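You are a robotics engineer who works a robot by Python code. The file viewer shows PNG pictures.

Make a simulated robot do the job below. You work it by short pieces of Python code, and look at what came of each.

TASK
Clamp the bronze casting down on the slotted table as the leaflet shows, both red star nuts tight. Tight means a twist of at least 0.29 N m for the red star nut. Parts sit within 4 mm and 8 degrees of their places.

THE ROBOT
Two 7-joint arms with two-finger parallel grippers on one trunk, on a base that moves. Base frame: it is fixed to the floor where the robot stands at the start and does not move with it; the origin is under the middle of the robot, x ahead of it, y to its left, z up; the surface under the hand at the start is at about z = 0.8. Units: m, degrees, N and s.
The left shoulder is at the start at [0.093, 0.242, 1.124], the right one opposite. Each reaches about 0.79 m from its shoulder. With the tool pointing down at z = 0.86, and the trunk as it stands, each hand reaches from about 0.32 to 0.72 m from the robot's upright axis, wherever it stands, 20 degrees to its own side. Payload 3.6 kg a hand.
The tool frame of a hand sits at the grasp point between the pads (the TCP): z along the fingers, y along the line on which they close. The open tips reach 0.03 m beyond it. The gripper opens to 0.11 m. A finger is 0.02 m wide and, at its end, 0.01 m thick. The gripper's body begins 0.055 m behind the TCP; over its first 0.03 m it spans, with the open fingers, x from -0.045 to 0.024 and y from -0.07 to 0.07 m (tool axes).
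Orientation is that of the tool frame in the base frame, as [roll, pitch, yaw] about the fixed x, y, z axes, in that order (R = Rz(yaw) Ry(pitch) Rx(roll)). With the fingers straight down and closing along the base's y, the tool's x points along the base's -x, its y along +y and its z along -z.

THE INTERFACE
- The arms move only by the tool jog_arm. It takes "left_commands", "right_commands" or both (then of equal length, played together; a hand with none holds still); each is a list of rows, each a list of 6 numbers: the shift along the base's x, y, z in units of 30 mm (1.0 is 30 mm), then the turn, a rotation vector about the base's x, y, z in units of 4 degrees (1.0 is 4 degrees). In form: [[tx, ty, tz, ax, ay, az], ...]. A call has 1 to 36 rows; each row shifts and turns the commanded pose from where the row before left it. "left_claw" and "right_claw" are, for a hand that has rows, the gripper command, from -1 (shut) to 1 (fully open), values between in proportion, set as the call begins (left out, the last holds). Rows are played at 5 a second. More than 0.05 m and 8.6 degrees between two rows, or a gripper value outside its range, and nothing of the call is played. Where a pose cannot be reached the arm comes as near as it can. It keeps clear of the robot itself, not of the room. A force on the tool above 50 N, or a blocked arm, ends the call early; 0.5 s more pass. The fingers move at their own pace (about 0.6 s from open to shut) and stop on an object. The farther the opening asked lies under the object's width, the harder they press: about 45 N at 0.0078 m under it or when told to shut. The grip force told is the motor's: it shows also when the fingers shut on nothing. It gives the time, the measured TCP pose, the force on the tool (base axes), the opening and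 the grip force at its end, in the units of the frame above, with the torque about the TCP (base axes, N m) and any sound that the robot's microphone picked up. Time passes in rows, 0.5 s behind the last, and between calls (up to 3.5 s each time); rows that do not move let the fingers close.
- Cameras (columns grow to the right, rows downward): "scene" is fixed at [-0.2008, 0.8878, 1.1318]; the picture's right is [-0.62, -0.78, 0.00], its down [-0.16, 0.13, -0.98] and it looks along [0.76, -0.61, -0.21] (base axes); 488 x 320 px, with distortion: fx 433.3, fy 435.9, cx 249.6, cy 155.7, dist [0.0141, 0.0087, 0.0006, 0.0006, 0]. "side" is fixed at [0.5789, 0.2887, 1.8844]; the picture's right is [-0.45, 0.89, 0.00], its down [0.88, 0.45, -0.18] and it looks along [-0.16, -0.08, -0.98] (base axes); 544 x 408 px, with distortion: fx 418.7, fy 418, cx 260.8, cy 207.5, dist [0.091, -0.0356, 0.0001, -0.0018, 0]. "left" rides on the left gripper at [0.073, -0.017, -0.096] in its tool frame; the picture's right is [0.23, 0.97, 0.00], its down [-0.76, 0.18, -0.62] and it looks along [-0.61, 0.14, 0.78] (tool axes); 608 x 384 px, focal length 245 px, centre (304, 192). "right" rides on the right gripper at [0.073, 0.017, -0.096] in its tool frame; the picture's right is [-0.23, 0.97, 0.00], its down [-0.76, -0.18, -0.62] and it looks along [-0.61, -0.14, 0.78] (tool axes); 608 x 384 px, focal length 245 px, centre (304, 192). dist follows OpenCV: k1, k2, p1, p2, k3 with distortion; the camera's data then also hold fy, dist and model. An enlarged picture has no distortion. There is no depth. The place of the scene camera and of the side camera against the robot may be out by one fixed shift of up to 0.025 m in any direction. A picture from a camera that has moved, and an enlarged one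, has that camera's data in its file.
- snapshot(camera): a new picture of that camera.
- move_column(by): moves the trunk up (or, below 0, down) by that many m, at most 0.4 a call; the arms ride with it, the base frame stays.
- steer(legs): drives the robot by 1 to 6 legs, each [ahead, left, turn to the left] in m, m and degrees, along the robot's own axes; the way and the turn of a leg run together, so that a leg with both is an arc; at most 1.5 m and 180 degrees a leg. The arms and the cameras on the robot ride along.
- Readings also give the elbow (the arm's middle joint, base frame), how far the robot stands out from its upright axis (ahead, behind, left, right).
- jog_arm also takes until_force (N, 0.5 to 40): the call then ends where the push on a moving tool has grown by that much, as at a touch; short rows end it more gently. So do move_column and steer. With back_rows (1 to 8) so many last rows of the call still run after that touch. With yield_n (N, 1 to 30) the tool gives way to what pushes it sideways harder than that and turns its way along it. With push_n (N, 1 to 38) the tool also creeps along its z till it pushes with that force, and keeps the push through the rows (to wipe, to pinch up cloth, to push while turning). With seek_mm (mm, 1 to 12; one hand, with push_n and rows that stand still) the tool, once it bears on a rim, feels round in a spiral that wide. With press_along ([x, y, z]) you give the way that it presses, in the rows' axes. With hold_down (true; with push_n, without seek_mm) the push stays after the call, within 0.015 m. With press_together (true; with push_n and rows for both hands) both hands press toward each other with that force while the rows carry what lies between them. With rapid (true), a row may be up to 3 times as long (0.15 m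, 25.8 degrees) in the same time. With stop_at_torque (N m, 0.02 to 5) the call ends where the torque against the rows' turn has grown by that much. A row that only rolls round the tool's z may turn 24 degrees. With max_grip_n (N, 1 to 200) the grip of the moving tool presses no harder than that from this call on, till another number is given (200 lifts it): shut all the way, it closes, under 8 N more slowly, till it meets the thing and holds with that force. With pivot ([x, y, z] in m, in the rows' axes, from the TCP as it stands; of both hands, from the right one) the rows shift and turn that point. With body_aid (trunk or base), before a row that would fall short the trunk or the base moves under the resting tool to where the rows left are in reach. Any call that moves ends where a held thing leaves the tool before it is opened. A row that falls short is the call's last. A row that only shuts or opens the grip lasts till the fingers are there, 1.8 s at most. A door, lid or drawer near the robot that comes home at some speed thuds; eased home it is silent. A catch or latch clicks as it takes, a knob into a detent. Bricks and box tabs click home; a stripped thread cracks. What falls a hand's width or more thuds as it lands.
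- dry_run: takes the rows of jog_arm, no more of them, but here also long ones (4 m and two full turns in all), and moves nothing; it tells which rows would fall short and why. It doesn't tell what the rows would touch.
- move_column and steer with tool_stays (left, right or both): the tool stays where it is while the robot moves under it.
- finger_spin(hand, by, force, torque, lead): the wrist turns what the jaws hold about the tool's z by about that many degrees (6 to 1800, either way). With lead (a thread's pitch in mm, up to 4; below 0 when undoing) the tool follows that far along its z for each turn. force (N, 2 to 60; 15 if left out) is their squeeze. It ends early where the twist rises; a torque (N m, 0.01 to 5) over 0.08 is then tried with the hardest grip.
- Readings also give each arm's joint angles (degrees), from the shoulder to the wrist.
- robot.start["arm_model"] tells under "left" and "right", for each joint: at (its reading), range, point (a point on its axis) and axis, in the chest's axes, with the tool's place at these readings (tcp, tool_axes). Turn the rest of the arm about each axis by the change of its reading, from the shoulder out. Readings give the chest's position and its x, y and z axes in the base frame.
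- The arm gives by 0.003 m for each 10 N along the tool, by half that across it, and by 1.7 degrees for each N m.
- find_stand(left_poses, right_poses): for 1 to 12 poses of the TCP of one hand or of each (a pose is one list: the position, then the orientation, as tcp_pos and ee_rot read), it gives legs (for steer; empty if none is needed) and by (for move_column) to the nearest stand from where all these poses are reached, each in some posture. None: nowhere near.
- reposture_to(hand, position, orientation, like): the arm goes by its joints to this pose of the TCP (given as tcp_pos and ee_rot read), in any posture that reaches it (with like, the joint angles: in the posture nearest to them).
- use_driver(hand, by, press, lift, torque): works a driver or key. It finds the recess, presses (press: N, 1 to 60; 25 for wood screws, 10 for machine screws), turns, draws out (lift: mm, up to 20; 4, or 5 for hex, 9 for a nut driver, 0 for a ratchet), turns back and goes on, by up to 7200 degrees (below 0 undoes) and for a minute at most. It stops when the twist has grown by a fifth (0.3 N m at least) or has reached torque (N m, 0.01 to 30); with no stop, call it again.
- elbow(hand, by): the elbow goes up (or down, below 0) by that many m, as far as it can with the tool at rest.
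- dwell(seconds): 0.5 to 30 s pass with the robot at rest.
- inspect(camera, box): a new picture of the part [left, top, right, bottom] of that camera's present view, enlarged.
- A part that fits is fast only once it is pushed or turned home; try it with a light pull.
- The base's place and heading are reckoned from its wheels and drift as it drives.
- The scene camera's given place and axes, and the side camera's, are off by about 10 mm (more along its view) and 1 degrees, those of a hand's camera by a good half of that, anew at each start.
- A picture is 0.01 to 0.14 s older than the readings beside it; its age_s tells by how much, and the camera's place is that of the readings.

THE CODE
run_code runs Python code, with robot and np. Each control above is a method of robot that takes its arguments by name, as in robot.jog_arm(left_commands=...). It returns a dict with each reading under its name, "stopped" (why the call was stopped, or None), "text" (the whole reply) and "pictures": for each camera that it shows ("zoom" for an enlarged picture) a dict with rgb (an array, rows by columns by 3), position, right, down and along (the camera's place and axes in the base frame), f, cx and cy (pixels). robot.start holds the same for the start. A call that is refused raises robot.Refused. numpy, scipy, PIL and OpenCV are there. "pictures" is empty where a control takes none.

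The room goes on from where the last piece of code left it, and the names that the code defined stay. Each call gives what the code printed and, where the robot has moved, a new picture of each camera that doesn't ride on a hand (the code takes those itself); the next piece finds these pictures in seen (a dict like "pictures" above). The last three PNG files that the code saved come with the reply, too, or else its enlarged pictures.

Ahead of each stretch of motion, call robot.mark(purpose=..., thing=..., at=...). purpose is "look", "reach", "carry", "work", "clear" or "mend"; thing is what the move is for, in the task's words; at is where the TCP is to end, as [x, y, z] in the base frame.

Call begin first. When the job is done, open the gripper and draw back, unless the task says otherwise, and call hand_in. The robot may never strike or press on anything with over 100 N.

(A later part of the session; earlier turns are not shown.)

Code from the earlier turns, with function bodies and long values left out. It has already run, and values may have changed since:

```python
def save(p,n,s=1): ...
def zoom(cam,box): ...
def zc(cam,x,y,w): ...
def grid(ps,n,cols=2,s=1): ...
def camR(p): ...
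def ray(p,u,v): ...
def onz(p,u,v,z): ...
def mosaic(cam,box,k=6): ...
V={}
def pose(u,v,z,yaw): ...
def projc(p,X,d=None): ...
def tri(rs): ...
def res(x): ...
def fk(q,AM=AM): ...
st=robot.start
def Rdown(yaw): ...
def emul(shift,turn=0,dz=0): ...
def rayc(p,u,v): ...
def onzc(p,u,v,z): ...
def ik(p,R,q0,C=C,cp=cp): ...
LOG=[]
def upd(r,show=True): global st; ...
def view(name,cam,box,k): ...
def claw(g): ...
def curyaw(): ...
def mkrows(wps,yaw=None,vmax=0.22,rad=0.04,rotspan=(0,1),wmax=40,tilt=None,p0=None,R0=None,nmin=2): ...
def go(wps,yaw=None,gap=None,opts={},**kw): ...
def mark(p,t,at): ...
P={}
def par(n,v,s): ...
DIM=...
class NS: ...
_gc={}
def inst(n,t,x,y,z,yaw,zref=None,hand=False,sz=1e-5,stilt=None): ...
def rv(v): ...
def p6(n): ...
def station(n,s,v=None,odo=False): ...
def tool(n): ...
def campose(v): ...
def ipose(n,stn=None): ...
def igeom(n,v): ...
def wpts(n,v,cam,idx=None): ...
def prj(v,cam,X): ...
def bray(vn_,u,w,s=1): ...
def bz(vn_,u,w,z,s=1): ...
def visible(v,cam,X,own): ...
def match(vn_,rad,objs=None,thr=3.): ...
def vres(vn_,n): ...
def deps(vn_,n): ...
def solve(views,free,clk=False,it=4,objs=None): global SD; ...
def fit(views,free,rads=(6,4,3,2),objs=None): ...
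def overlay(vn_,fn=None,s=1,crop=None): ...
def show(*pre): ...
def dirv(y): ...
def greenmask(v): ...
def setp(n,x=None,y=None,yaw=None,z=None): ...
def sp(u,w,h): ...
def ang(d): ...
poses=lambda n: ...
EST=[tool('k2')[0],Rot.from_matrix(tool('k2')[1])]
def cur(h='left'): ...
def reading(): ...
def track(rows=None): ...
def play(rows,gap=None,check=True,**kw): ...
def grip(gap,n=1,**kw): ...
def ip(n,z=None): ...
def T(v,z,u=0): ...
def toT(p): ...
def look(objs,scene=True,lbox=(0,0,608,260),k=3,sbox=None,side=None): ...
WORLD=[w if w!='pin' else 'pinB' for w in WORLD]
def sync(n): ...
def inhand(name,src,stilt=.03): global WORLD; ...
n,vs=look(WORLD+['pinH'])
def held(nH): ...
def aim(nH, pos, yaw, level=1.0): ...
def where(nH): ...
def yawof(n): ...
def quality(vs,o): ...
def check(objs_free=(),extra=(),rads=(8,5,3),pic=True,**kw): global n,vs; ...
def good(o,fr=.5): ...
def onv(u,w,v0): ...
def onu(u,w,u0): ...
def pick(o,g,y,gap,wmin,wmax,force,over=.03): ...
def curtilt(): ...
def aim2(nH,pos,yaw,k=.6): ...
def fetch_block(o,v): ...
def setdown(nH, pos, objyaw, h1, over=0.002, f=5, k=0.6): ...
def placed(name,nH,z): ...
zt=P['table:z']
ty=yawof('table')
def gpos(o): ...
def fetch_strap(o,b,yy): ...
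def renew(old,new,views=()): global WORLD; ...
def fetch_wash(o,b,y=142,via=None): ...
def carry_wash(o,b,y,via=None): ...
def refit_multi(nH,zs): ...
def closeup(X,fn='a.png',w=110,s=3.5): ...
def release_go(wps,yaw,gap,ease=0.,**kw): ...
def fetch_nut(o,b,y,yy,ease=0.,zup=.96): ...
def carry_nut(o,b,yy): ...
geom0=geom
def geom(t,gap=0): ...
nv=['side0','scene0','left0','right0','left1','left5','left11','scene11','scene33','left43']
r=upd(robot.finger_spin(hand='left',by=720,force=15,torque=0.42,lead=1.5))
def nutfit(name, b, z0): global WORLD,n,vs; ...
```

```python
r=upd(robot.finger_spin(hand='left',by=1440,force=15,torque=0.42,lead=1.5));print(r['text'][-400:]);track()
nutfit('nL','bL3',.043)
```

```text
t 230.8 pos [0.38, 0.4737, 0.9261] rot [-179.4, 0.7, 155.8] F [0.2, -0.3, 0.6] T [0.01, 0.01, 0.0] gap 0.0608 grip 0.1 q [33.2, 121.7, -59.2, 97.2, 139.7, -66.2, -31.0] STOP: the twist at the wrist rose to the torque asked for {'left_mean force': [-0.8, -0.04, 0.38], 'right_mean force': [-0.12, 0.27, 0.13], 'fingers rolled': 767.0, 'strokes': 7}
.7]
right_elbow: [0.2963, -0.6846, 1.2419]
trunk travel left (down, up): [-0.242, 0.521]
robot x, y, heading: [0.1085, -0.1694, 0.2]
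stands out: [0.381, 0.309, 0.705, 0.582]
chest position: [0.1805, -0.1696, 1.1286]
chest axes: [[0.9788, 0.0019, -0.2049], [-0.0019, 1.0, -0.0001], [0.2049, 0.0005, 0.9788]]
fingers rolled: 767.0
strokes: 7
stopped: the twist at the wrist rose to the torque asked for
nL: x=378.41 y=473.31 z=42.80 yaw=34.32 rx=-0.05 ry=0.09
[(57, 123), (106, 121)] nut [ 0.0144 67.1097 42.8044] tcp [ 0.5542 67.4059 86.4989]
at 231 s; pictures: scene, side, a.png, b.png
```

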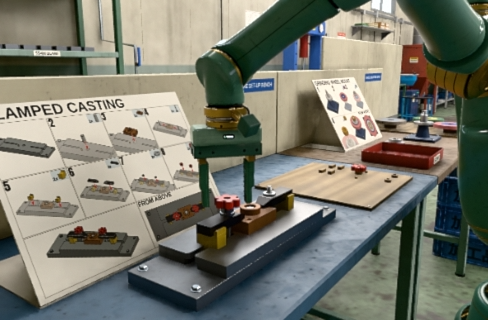

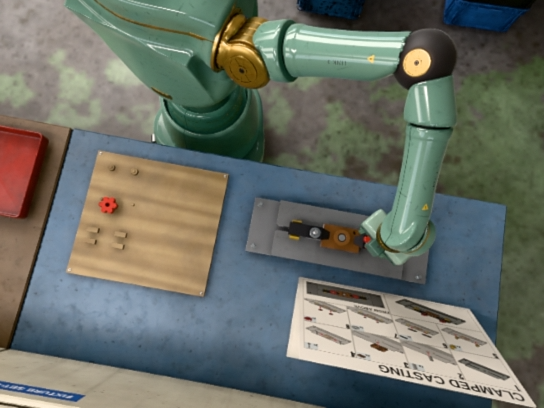

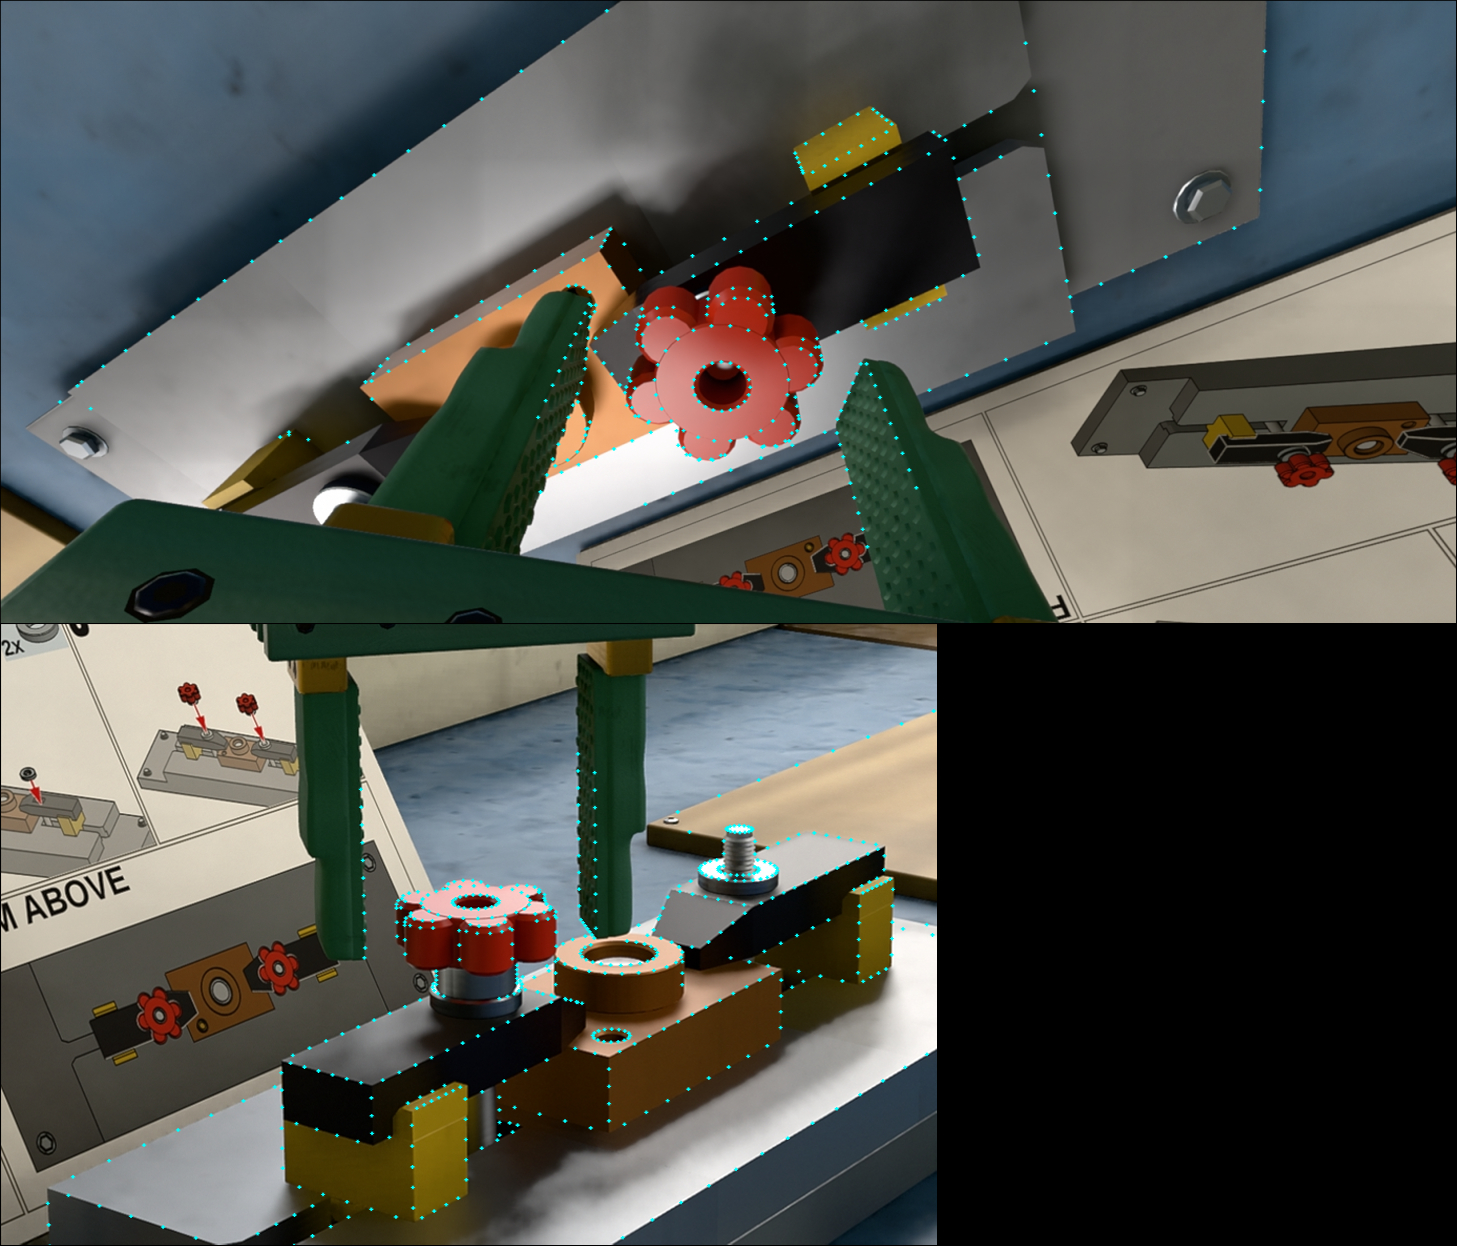

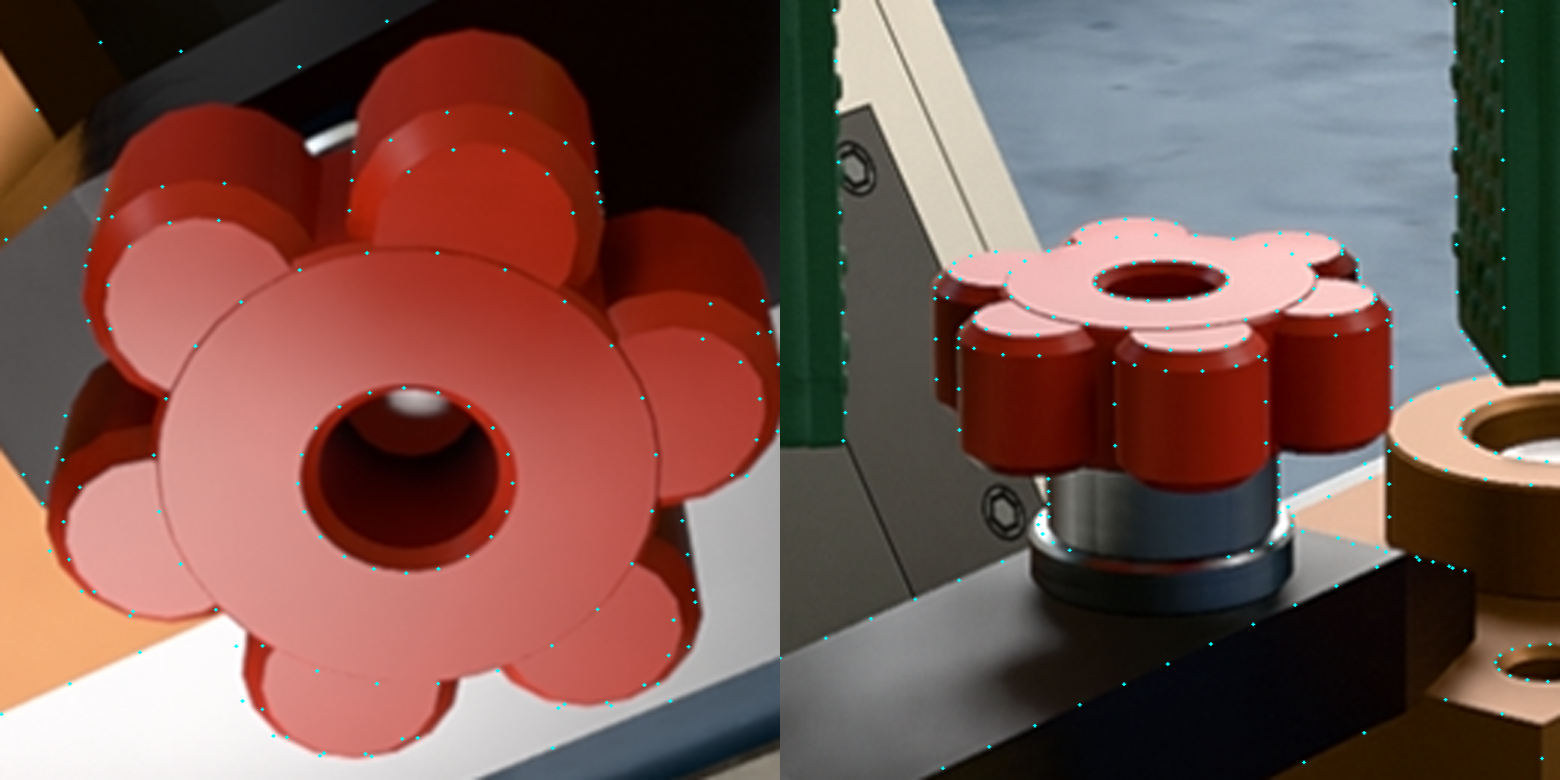

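```python
o='n1';y=yawof('n1')+60
p,R=cur();zg=P['board:z']+.0395;g=ip(o,zg);mark('reach','red star nut',g)
go([[p[0],p[1],.975],[.53,.12,.965],ip(o,.93),g+[0,0,.035]],y,rad=[.025,.15,.035],rotspan=(.12,.92),vmax=.23)
check([o],rads=(6,4,2));good(o)
pick(o,ip(o,zg),y,None,.037,.044,25,over=.022)
if st['left_grasp_force']<10: upd(robot.dwell(seconds=.5))
carry_nut('n1','bR3',282)
refit_multi('n1H',[-.0385,-.039,-.0395,-.040,-.0405]);print(fit(vs,lambda q:q.startswith((n+'@','n1H:')),(2,2)));sync(n);show('n1H:');where('n1H');closeup(ip('bR3',.903),'b.png',130,3)
```

```text
t 236.3 pos [0.5842, -0.1451, 0.8842] rot [-179.9, -0.2, 170.5] F [-1.0, 0.0, -0.1] T [-0.03, 0.03, 0.03] gap 0.0608 grip 0.0 q [85.0, 15.5, -78.6, 96.0, 116.4, -121.5, 110.1] STOP: None {"left joints allow a turn about the tool's z of": [300.0, -110.0]}
  read-pred mm [ 0.5  -0.42  0.7 ] deg [-0.01  0.24 -0.19]
fit (412, 0.174)
k50@ 0=-0.26 1=0.34 2=-0.53 3=0.20 4=0.13 5=-0.06
n1: x=584.27 y=-144.33 yaw=110.64
  n1 moved [-0.05  0.08  0.  ] quality [(115, 124), (113, 131)]
  est change [-0.01  0.13 -0.18]
t 237.6 pos [0.5849, -0.145, 0.8485] rot [179.9, 0.3, 171.1] F [-1.0, -0.3, -0.9] T [0.02, -0.04, 0.02] gap 0.0608 grip 0.1 q [79.5, 15.2, -78.2, 95.0, 109.3, -119.8, 108.0] STOP: None {"left joints allow a turn about the tool's z of": [290.0, -70.0]}
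  read-pred mm [-0.05 -0.51 -1.14] deg [ 0.06 -0.38  0.33]
fit (412, 0.231)
k51@ 0=-0.05 1=0.60 2=0.88 3=0.05 4=-0.05 5=-0.01
n1: x=584.27 y=-144.38 yaw=110.64
  n1 moved [-0.   -0.04  0.  ] quality [(103, 124), (99, 115)]
  est change [-0.08  0.34  0.31]
grasp err [-0.1028  0.09   -0.2609]
t 239.7 pos [0.5848, -0.1448, 0.849] rot [180.0, 0.2, 171.1] F [0.1, 0.1, 1.2] T [0.01, 0.03, 0.03] gap 0.0399 grip 22.2 q [79.6, 15.3, -78.2, 95.1, 109.5, -119.8, 108.0] STOP: None {'left_mean force': [-0.28, 0.14, 0.45], 'right_mean force': [0.07, 0.02, 0.18], "left joints allow a turn about the tool's z of": [290.0, -70.0]}
  read-pred mm [-0.23 -0.07  0.11] deg [-0.05  0.1   0.02]
n1H: x=-0.01 y=0.00 z=-39.29 yaw=-60.44 rx=0.00 ry=0.00
t 244.4 pos [0.4173, 0.3458, 0.9441] rot [-179.7, 0.0, -78.0] F [-0.4, 0.1, -0.6] T [-0.02, 0.0, 0.01] gap 0.0399 grip 22.5 q [94.7, 108.6, -82.6, 120.5, 126.8, -108.2, 148.7] STOP: None {"left joints allow a turn about the tool's z of": [350.0, -20.0]}
  read-pred mm [-0.19  0.87 -0.18] deg [ 0.08 -0.25  0.02]
fit (821, 0.26)
k52@ 0=0.21 1=-0.69 2=-0.34 3=-1.14 4=1.05 5=0.70
n1H: x=-0.17 y=0.02 z=-39.21 yaw=-59.95 rx=0.10 ry=-0.38
  n1H moved [ 0.16 -0.57 -0.26] quality [(79, 114), (71, 93)]
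  est change [ 0.12 -0.25 -0.42]
n1H in table frame mm [  1.05 -65.55  65.57] yaw -154.62 lean [-0.25  0.43]
bolt [  0.8176 -65.8446 -20.    ] [(0, 0), (19, 22)]
n1H: x=-0.18 y=0.01 z=-39.22 yaw=-59.96 rx=0.10 ry=-0.35
[(80, 114), (71, 93)]
n1H in table frame mm [  1.05 -65.53  65.56] yaw -154.63 lean [-0.26  0.4 ]
(810, 0.249)
n1H: x=-0.18 y=0.02 z=-39.21 yaw=-59.96 rx=0.10 ry=-0.35
n1H in table frame mm [  1.05 -65.54  65.56] yaw -154.63 lean [-0.26  0.4 ]
at 244 s; pictures: scene, side, a.png, b.png
```

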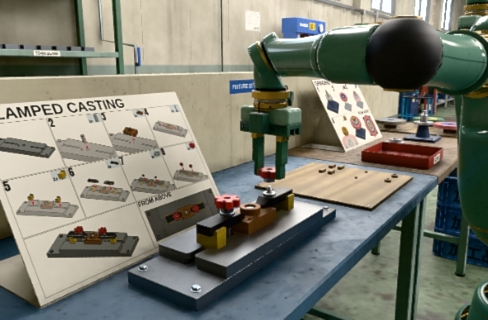

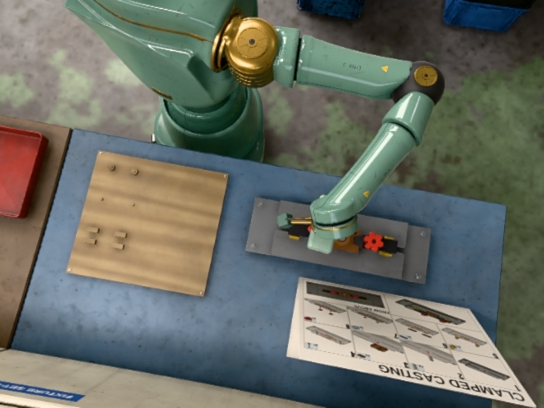

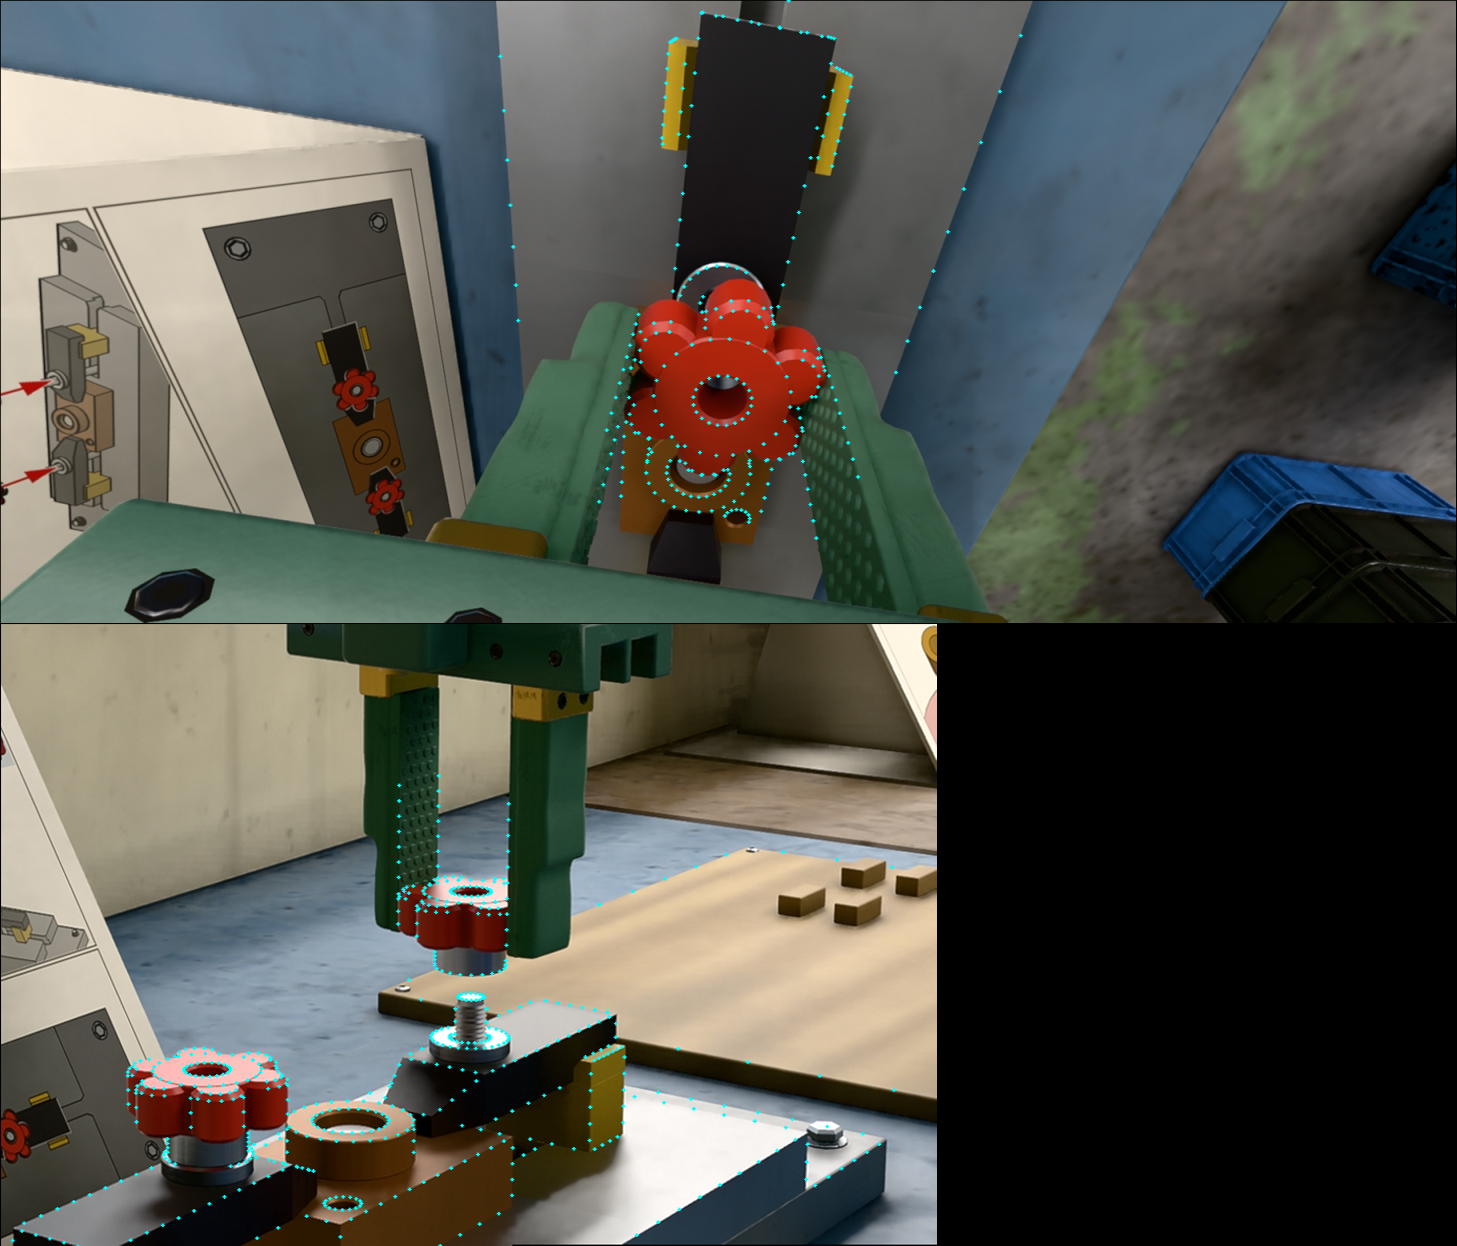

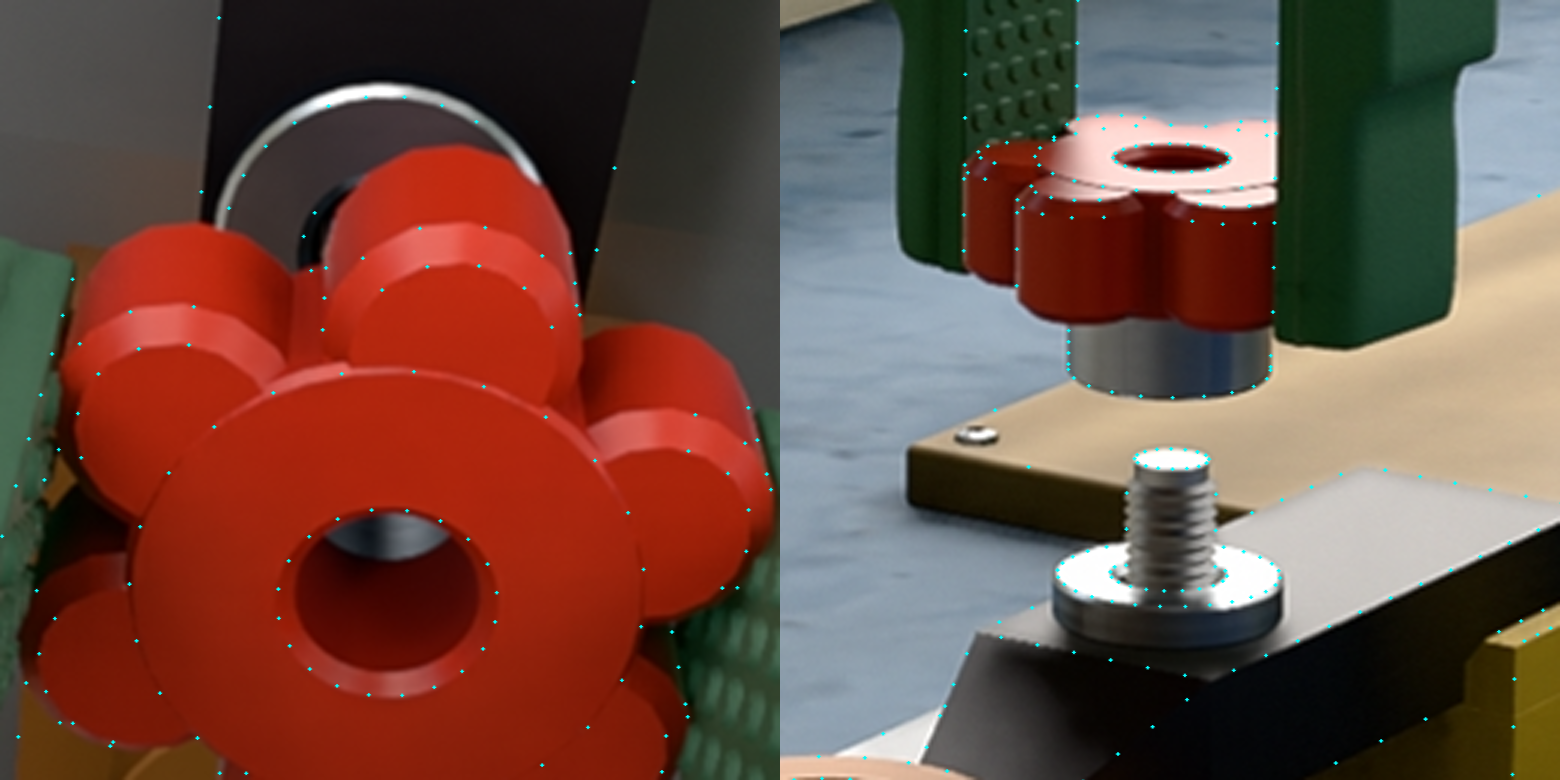

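```python
setdown('n1H',T(-.0658,zt+.050,.0006),None,.010,over=.0025,f=4,k=.5)
check(['n1H'],['n1H'],rads=(4,3,2));where('n1H')
q=toT(ipose('n1H',n)[0]);assert 47.3<q[2]<49.2 and abs(q[0]-.6)<1.3 and abs(q[1]+66)<1.5,q
mark('work','red star nut',aim('n1H',T(-.066,zt+.043),282,0)[0])
r=upd(robot.finger_spin(hand='left',by=1800,force=15,torque=0.42,lead=1.5));print(r['text'][-200:]);track()
nutfit('nR','bR3',.043)
```

```text
t 245.9 pos [0.4174, 0.347, 0.926] rot [179.9, 0.2, -78.1] F [0.7, -1.4, 1.5] T [-0.08, 0.02, 0.0] gap 0.0399 grip 21.8 q [97.4, 108.0, -88.5, 120.5, 122.9, -105.5, 147.8] STOP: None {"left joints allow a turn about the tool's z of": [350.0, -30.0]}
  read-pred mm [0.42 1.14 0.66] deg [ 0.02  0.11 -0.11]
n1H in table frame mm [  0.93 -65.3   47.83] yaw -154.69 lean [-0.08  0.18]
fit (791, 0.25)
k53@ 0=-0.16 1=-0.84 2=0.25 3=0.15 4=0.64 5=2.08
n1H: x=-0.09 y=-0.00 z=-39.19 yaw=-59.94 rx=0.02 ry=-0.48
  n1H moved [-0.19 -0.93  0.28] quality [(80, 114), (81, 93)]
  est change [ 0.04 -0.27  0.58]
n1H in table frame mm [  0.81 -65.63  48.44] yaw -154.6 lean [0.1  0.25]
t 323.5 pos [0.417, 0.3453, 0.9212] rot [179.9, -0.3, -134.4] F [0.9, 0.0, -0.2] T [-0.01, -0.01, -0.02] gap 0.0611 grip 0.0 q [3.2, 139.6, -41.8, 120.6, 144.3, -37.7, 43.7] STOP: the twist at the wrist rose to the torque asked for {'left_mean force': [-0.2, -0.04, 0.24], 'right_mean force': [0.13, -0.04, -0.3], 'fingers rolled': 1496.0, 'strokes': 11}
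9, -0.1699, 1.1293]
chest axes: [[0.9791, 0.002, -0.2036], [-0.002, 1.0, 0.0], [0.2036, 0.0004, 0.9791]]
fingers rolled: 1496.0
strokes: 11
stopped: the twist at the wrist rose to the torque asked for
nR: x=417.08 y=345.25 z=42.87 yaw=48.85 rx=0.13 ry=-0.05
[(101, 123), (43, 55)] nut [  0.1748 -66.6588  42.8715] tcp [ -0.0427 -66.1247  83.3953]
at 324 s; pictures: scene, side, a.png, b.png
```

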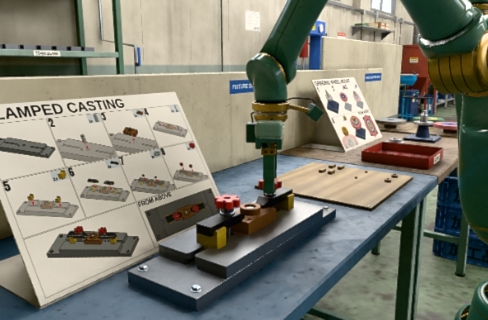

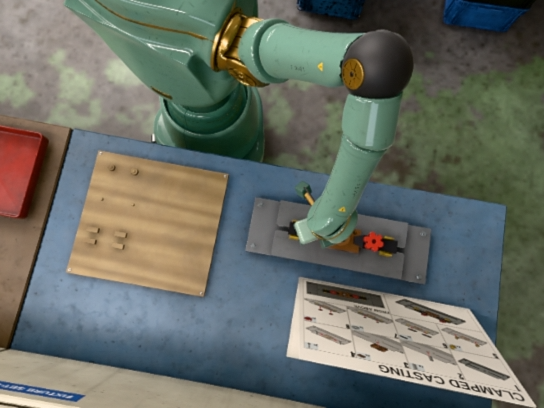

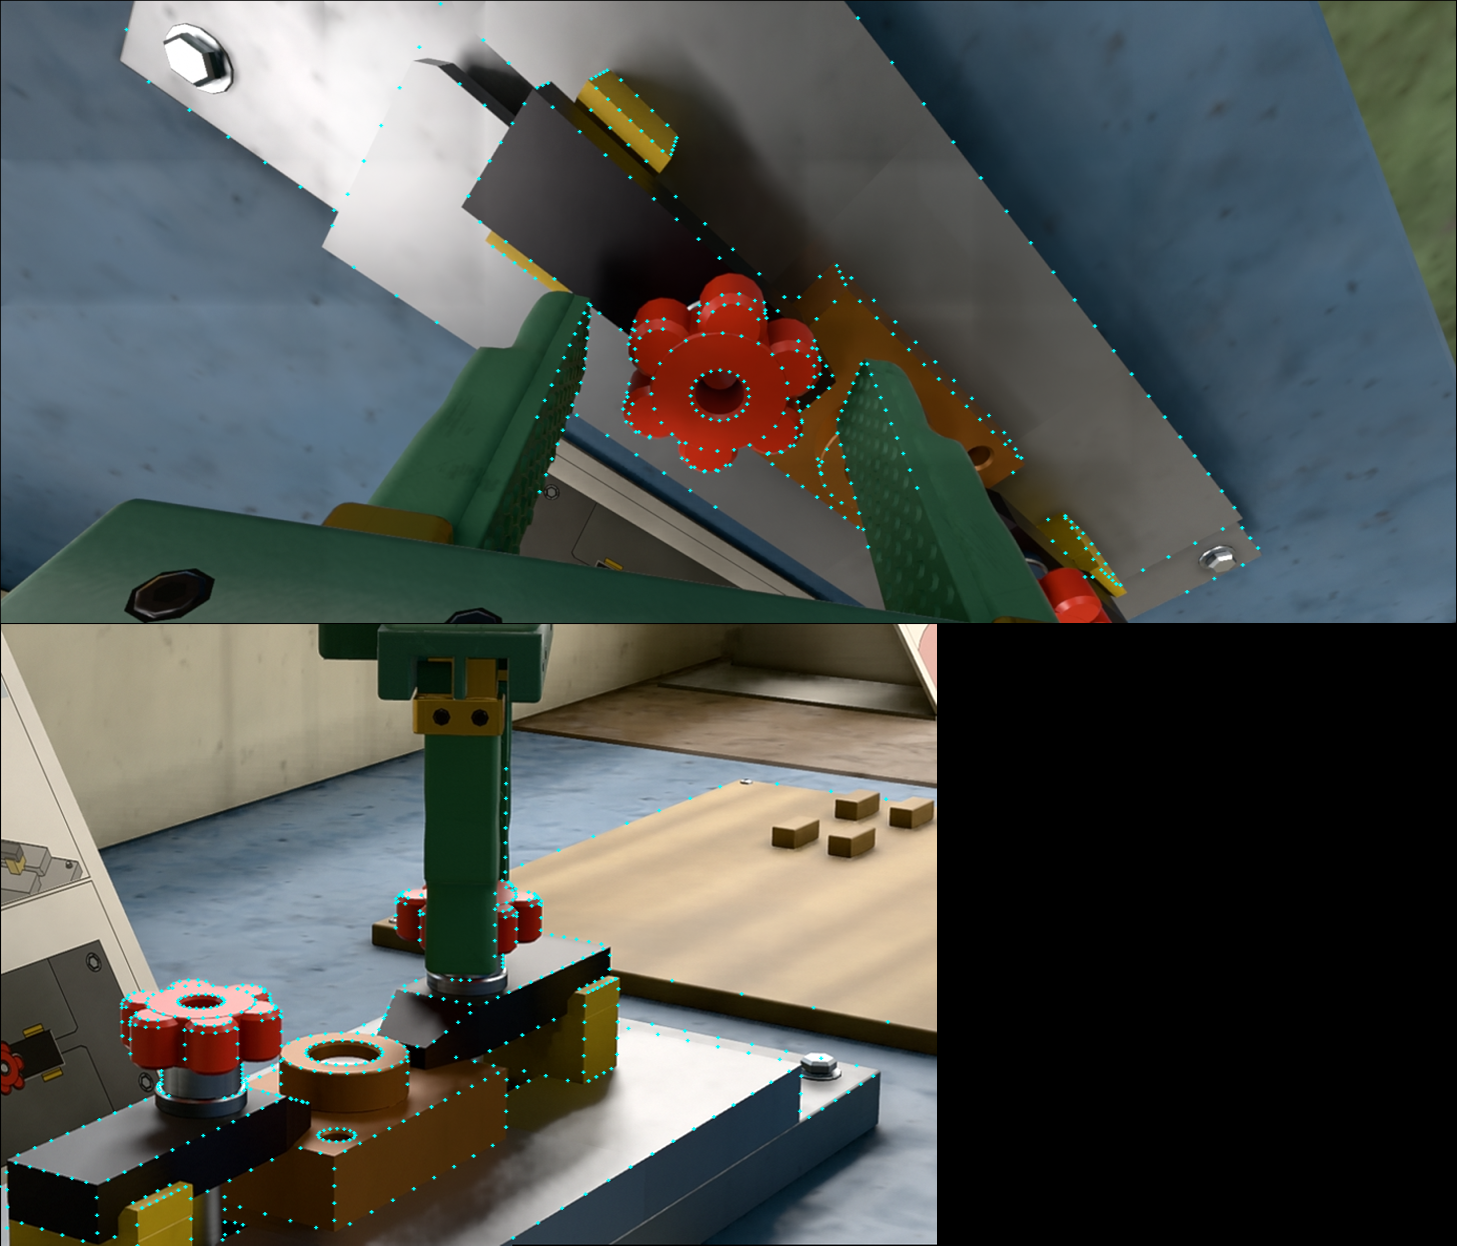

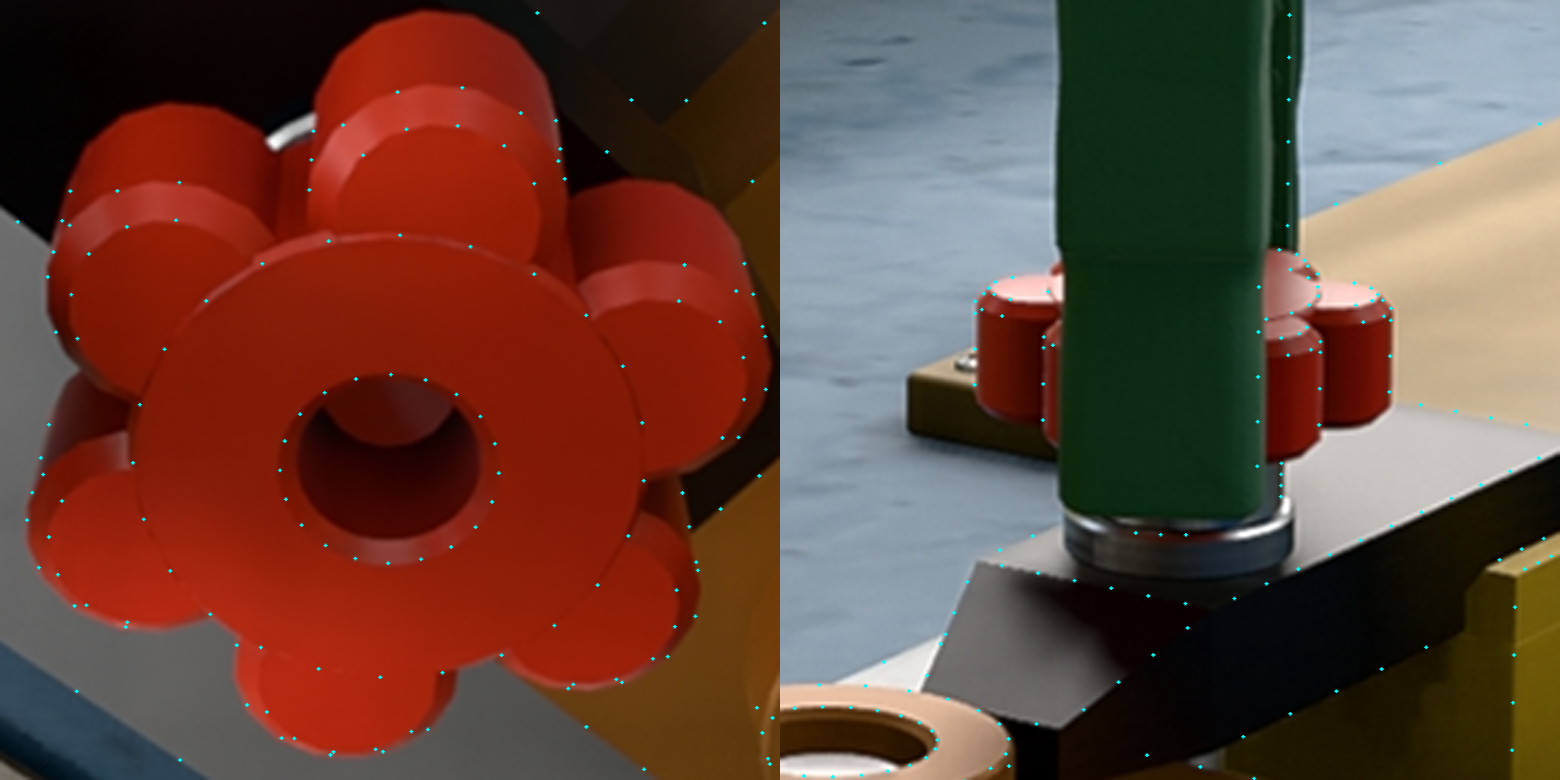

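```python
p=cur()[0];e=[.56,.02,1.08];mark('clear','red star nut',e)
go([[p[0],p[1],1.02],e],190,rad=.05,rotspan=(.2,1),vmax=.22)
fin=['castT','pinT','yL','yR','sL','sR','wL3','wR3','nL','nR']
check(fin,rads=(5,3,2),pic=False,sbox=[180,170,320,260],side=[270,205,415,275])
for o in fin: print(o,toT(ip(o)).round(1),round(yawof(o)-ty,1) if o+':yaw' in P else '')
save(V[vs[1]],'a.png',1.7);save(V[vs[2]],'b.png',1.7)
print([ (l['time'],k,l[k]) for l in LOG for k in l if any(w in k.lower() for w in('sound','heard','micro'))],[l['time'] for l in LOG if any(w in l['text'].lower() for w in('thud','crack','click','sound'))])
```

```text
t 326.5 pos [0.5613, 0.0204, 1.0811] rot [179.9, 0.2, -170.2] F [0.7, -0.5, -0.5] T [0.02, 0.01, 0.02] gap 0.0611 grip 0.0 q [-31.4, 141.2, 58.1, 110.1, 152.3, -96.3, 97.1] STOP: None {"left joints allow a turn about the tool's z of": [300.0, -80.0]}
  read-pred mm [1.1  0.71 0.32] deg [ 0.18 -0.12 -0.19]
fit (1331, 0.165)
k55@ 0=-0.17 1=0.08 2=-0.06 3=0.53 4=-0.10 5=0.65
castT: x=397.91 y=408.96 yaw=106.95
pinT: x=396.00 y=410.82 z=820.41
yL: x=365.68 y=514.99 yaw=16.44
yR: x=429.93 y=301.65 yaw=16.97
sL: x=378.57 y=471.66 yaw=-73.08
sR: x=416.88 y=346.11 yaw=106.57
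wL3: x=378.79 y=473.34
wR3: x=417.23 y=345.19
nL: x=378.22 y=473.62 z=42.92 yaw=35.33 rx=-0.07 ry=-0.02
nR: x=416.94 y=345.08 z=42.78 yaw=48.89 rx=0.11 ry=0.05
  castT moved [-0.07  0.01  0.  ] quality [(7, 7), (99, 107), (107, 126)]
  pinT moved [0. 0. 0.] quality [(0, 0), (0, 0), (0, 0)]
  yL moved [-0.5 -0.2  0. ] quality [(0, 0), (33, 33), (36, 40)]
  yR moved [-0.23  0.03  0.  ] quality [(46, 46), (25, 28), (42, 43)]
  sL moved [ 0.24 -0.19  0.  ] quality [(0, 0), (50, 54), (39, 41)]
  sR moved [-0.15 -0.06  0.  ] quality [(29, 32), (32, 41), (42, 45)]
  wL3 moved [-0.05  0.54  0.  ] quality [(0, 0), (12, 12), (0, 0)]
  wR3 moved [-0.73 -0.89  0.  ] quality [(0, 0), (16, 17), (0, 0)]
  nL moved [-0.19  0.32  0.12] quality [(0, 0), (103, 121), (98, 125)]
  nR moved [-0.15 -0.17 -0.09] quality [(0, 0), (100, 116), (90, 126)]
  est change [0.38 0.44 0.1 ]
castT [ 0.2 -0.1  0. ] 90.2
pinT [ -1.1   2.2 -19. ] 
yL [ -0.2 110.7 -10. ] -0.3
yR [  -0.1 -112.1  -10. ] 0.2
sL [-0.3 65.5 22. ] -89.8
sR [  0.2 -65.8  22. ] 89.8
wL3 [ 0.4 67.  38. ] 
wR3 [  0.3 -66.8  38. ] 
nL [-0.1 67.5 42.9] 18.6
nR [ -0.  -66.8  42.8] 32.1
[] []
at 327 s; pictures: scene, side, a.png, b.png
```

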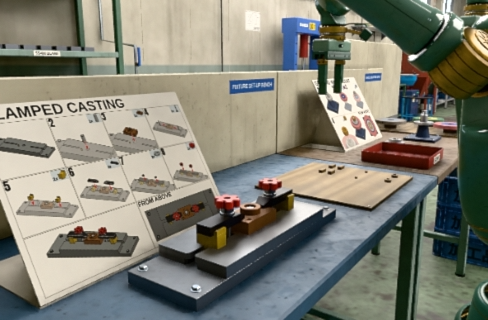

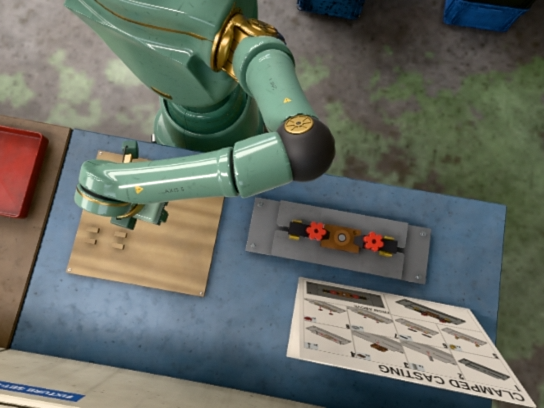

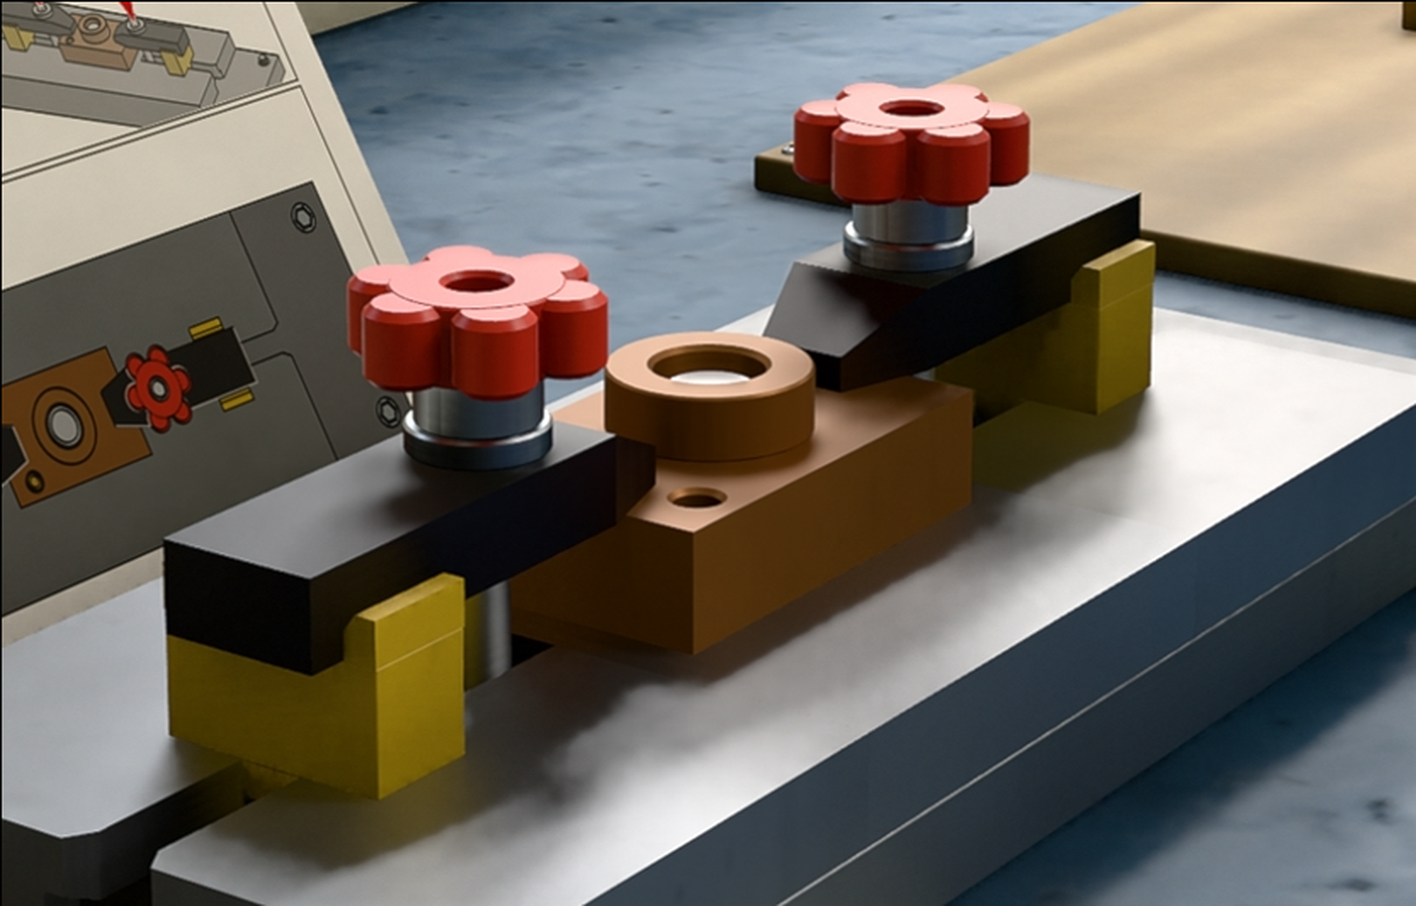

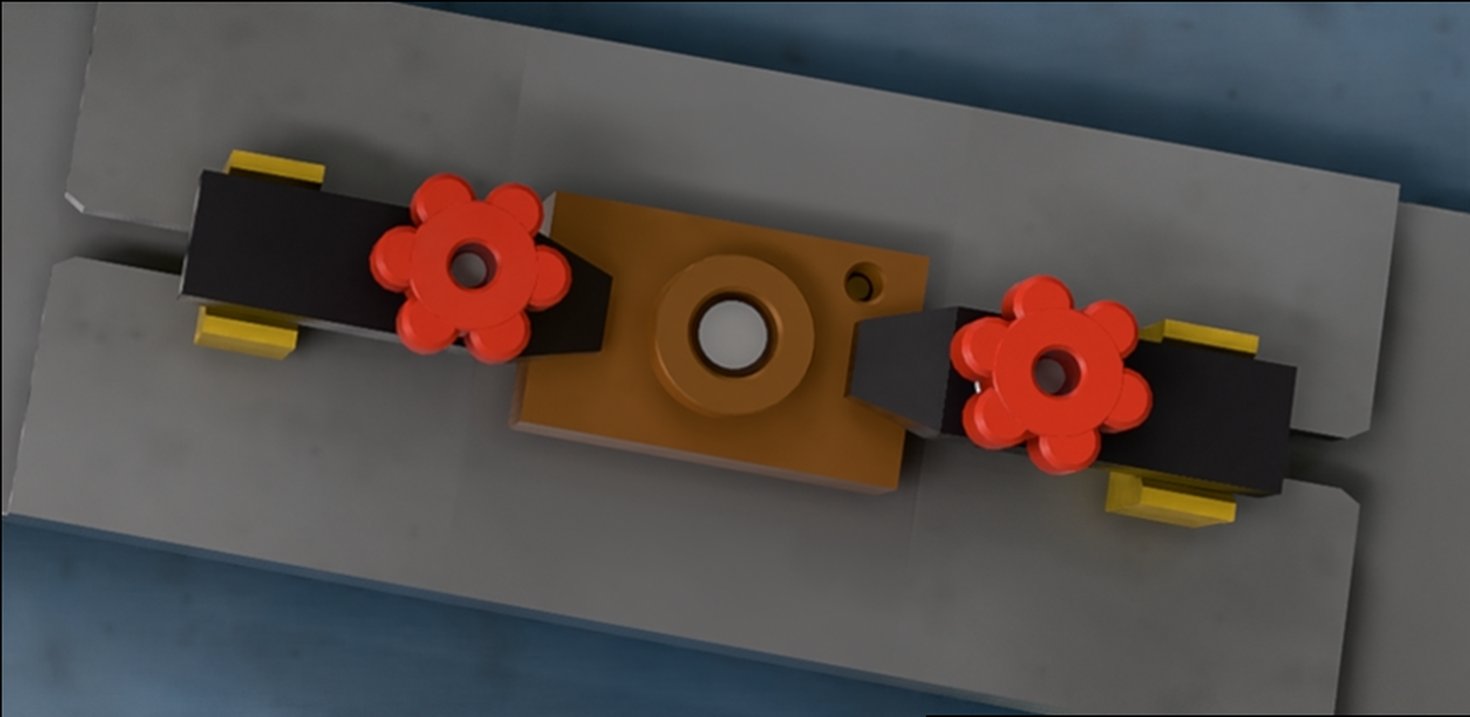

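```python
for k in ['scene49','scene52','scene53','scene54','scene55']:
    fit([k],lambda q:q=='nL:yaw',(2,1.5),objs=['nL']);print(k,V[k]['st']['time'],round(yawof('nL'),2),quality([k],'nL'))
```

```text
scene49 230.8 35.3 [(103, 121)]
scene52 244.4 35.35 [(99, 121)]
scene53 245.9 35.37 [(100, 121)]
scene54 323.5 35.46 [(105, 121)]
scene55 326.5 35.33 [(105, 121)]
at 327 s; pictures: none, as the robot has not moved
```

Request:
hand_in()

```text
Handed in.
```

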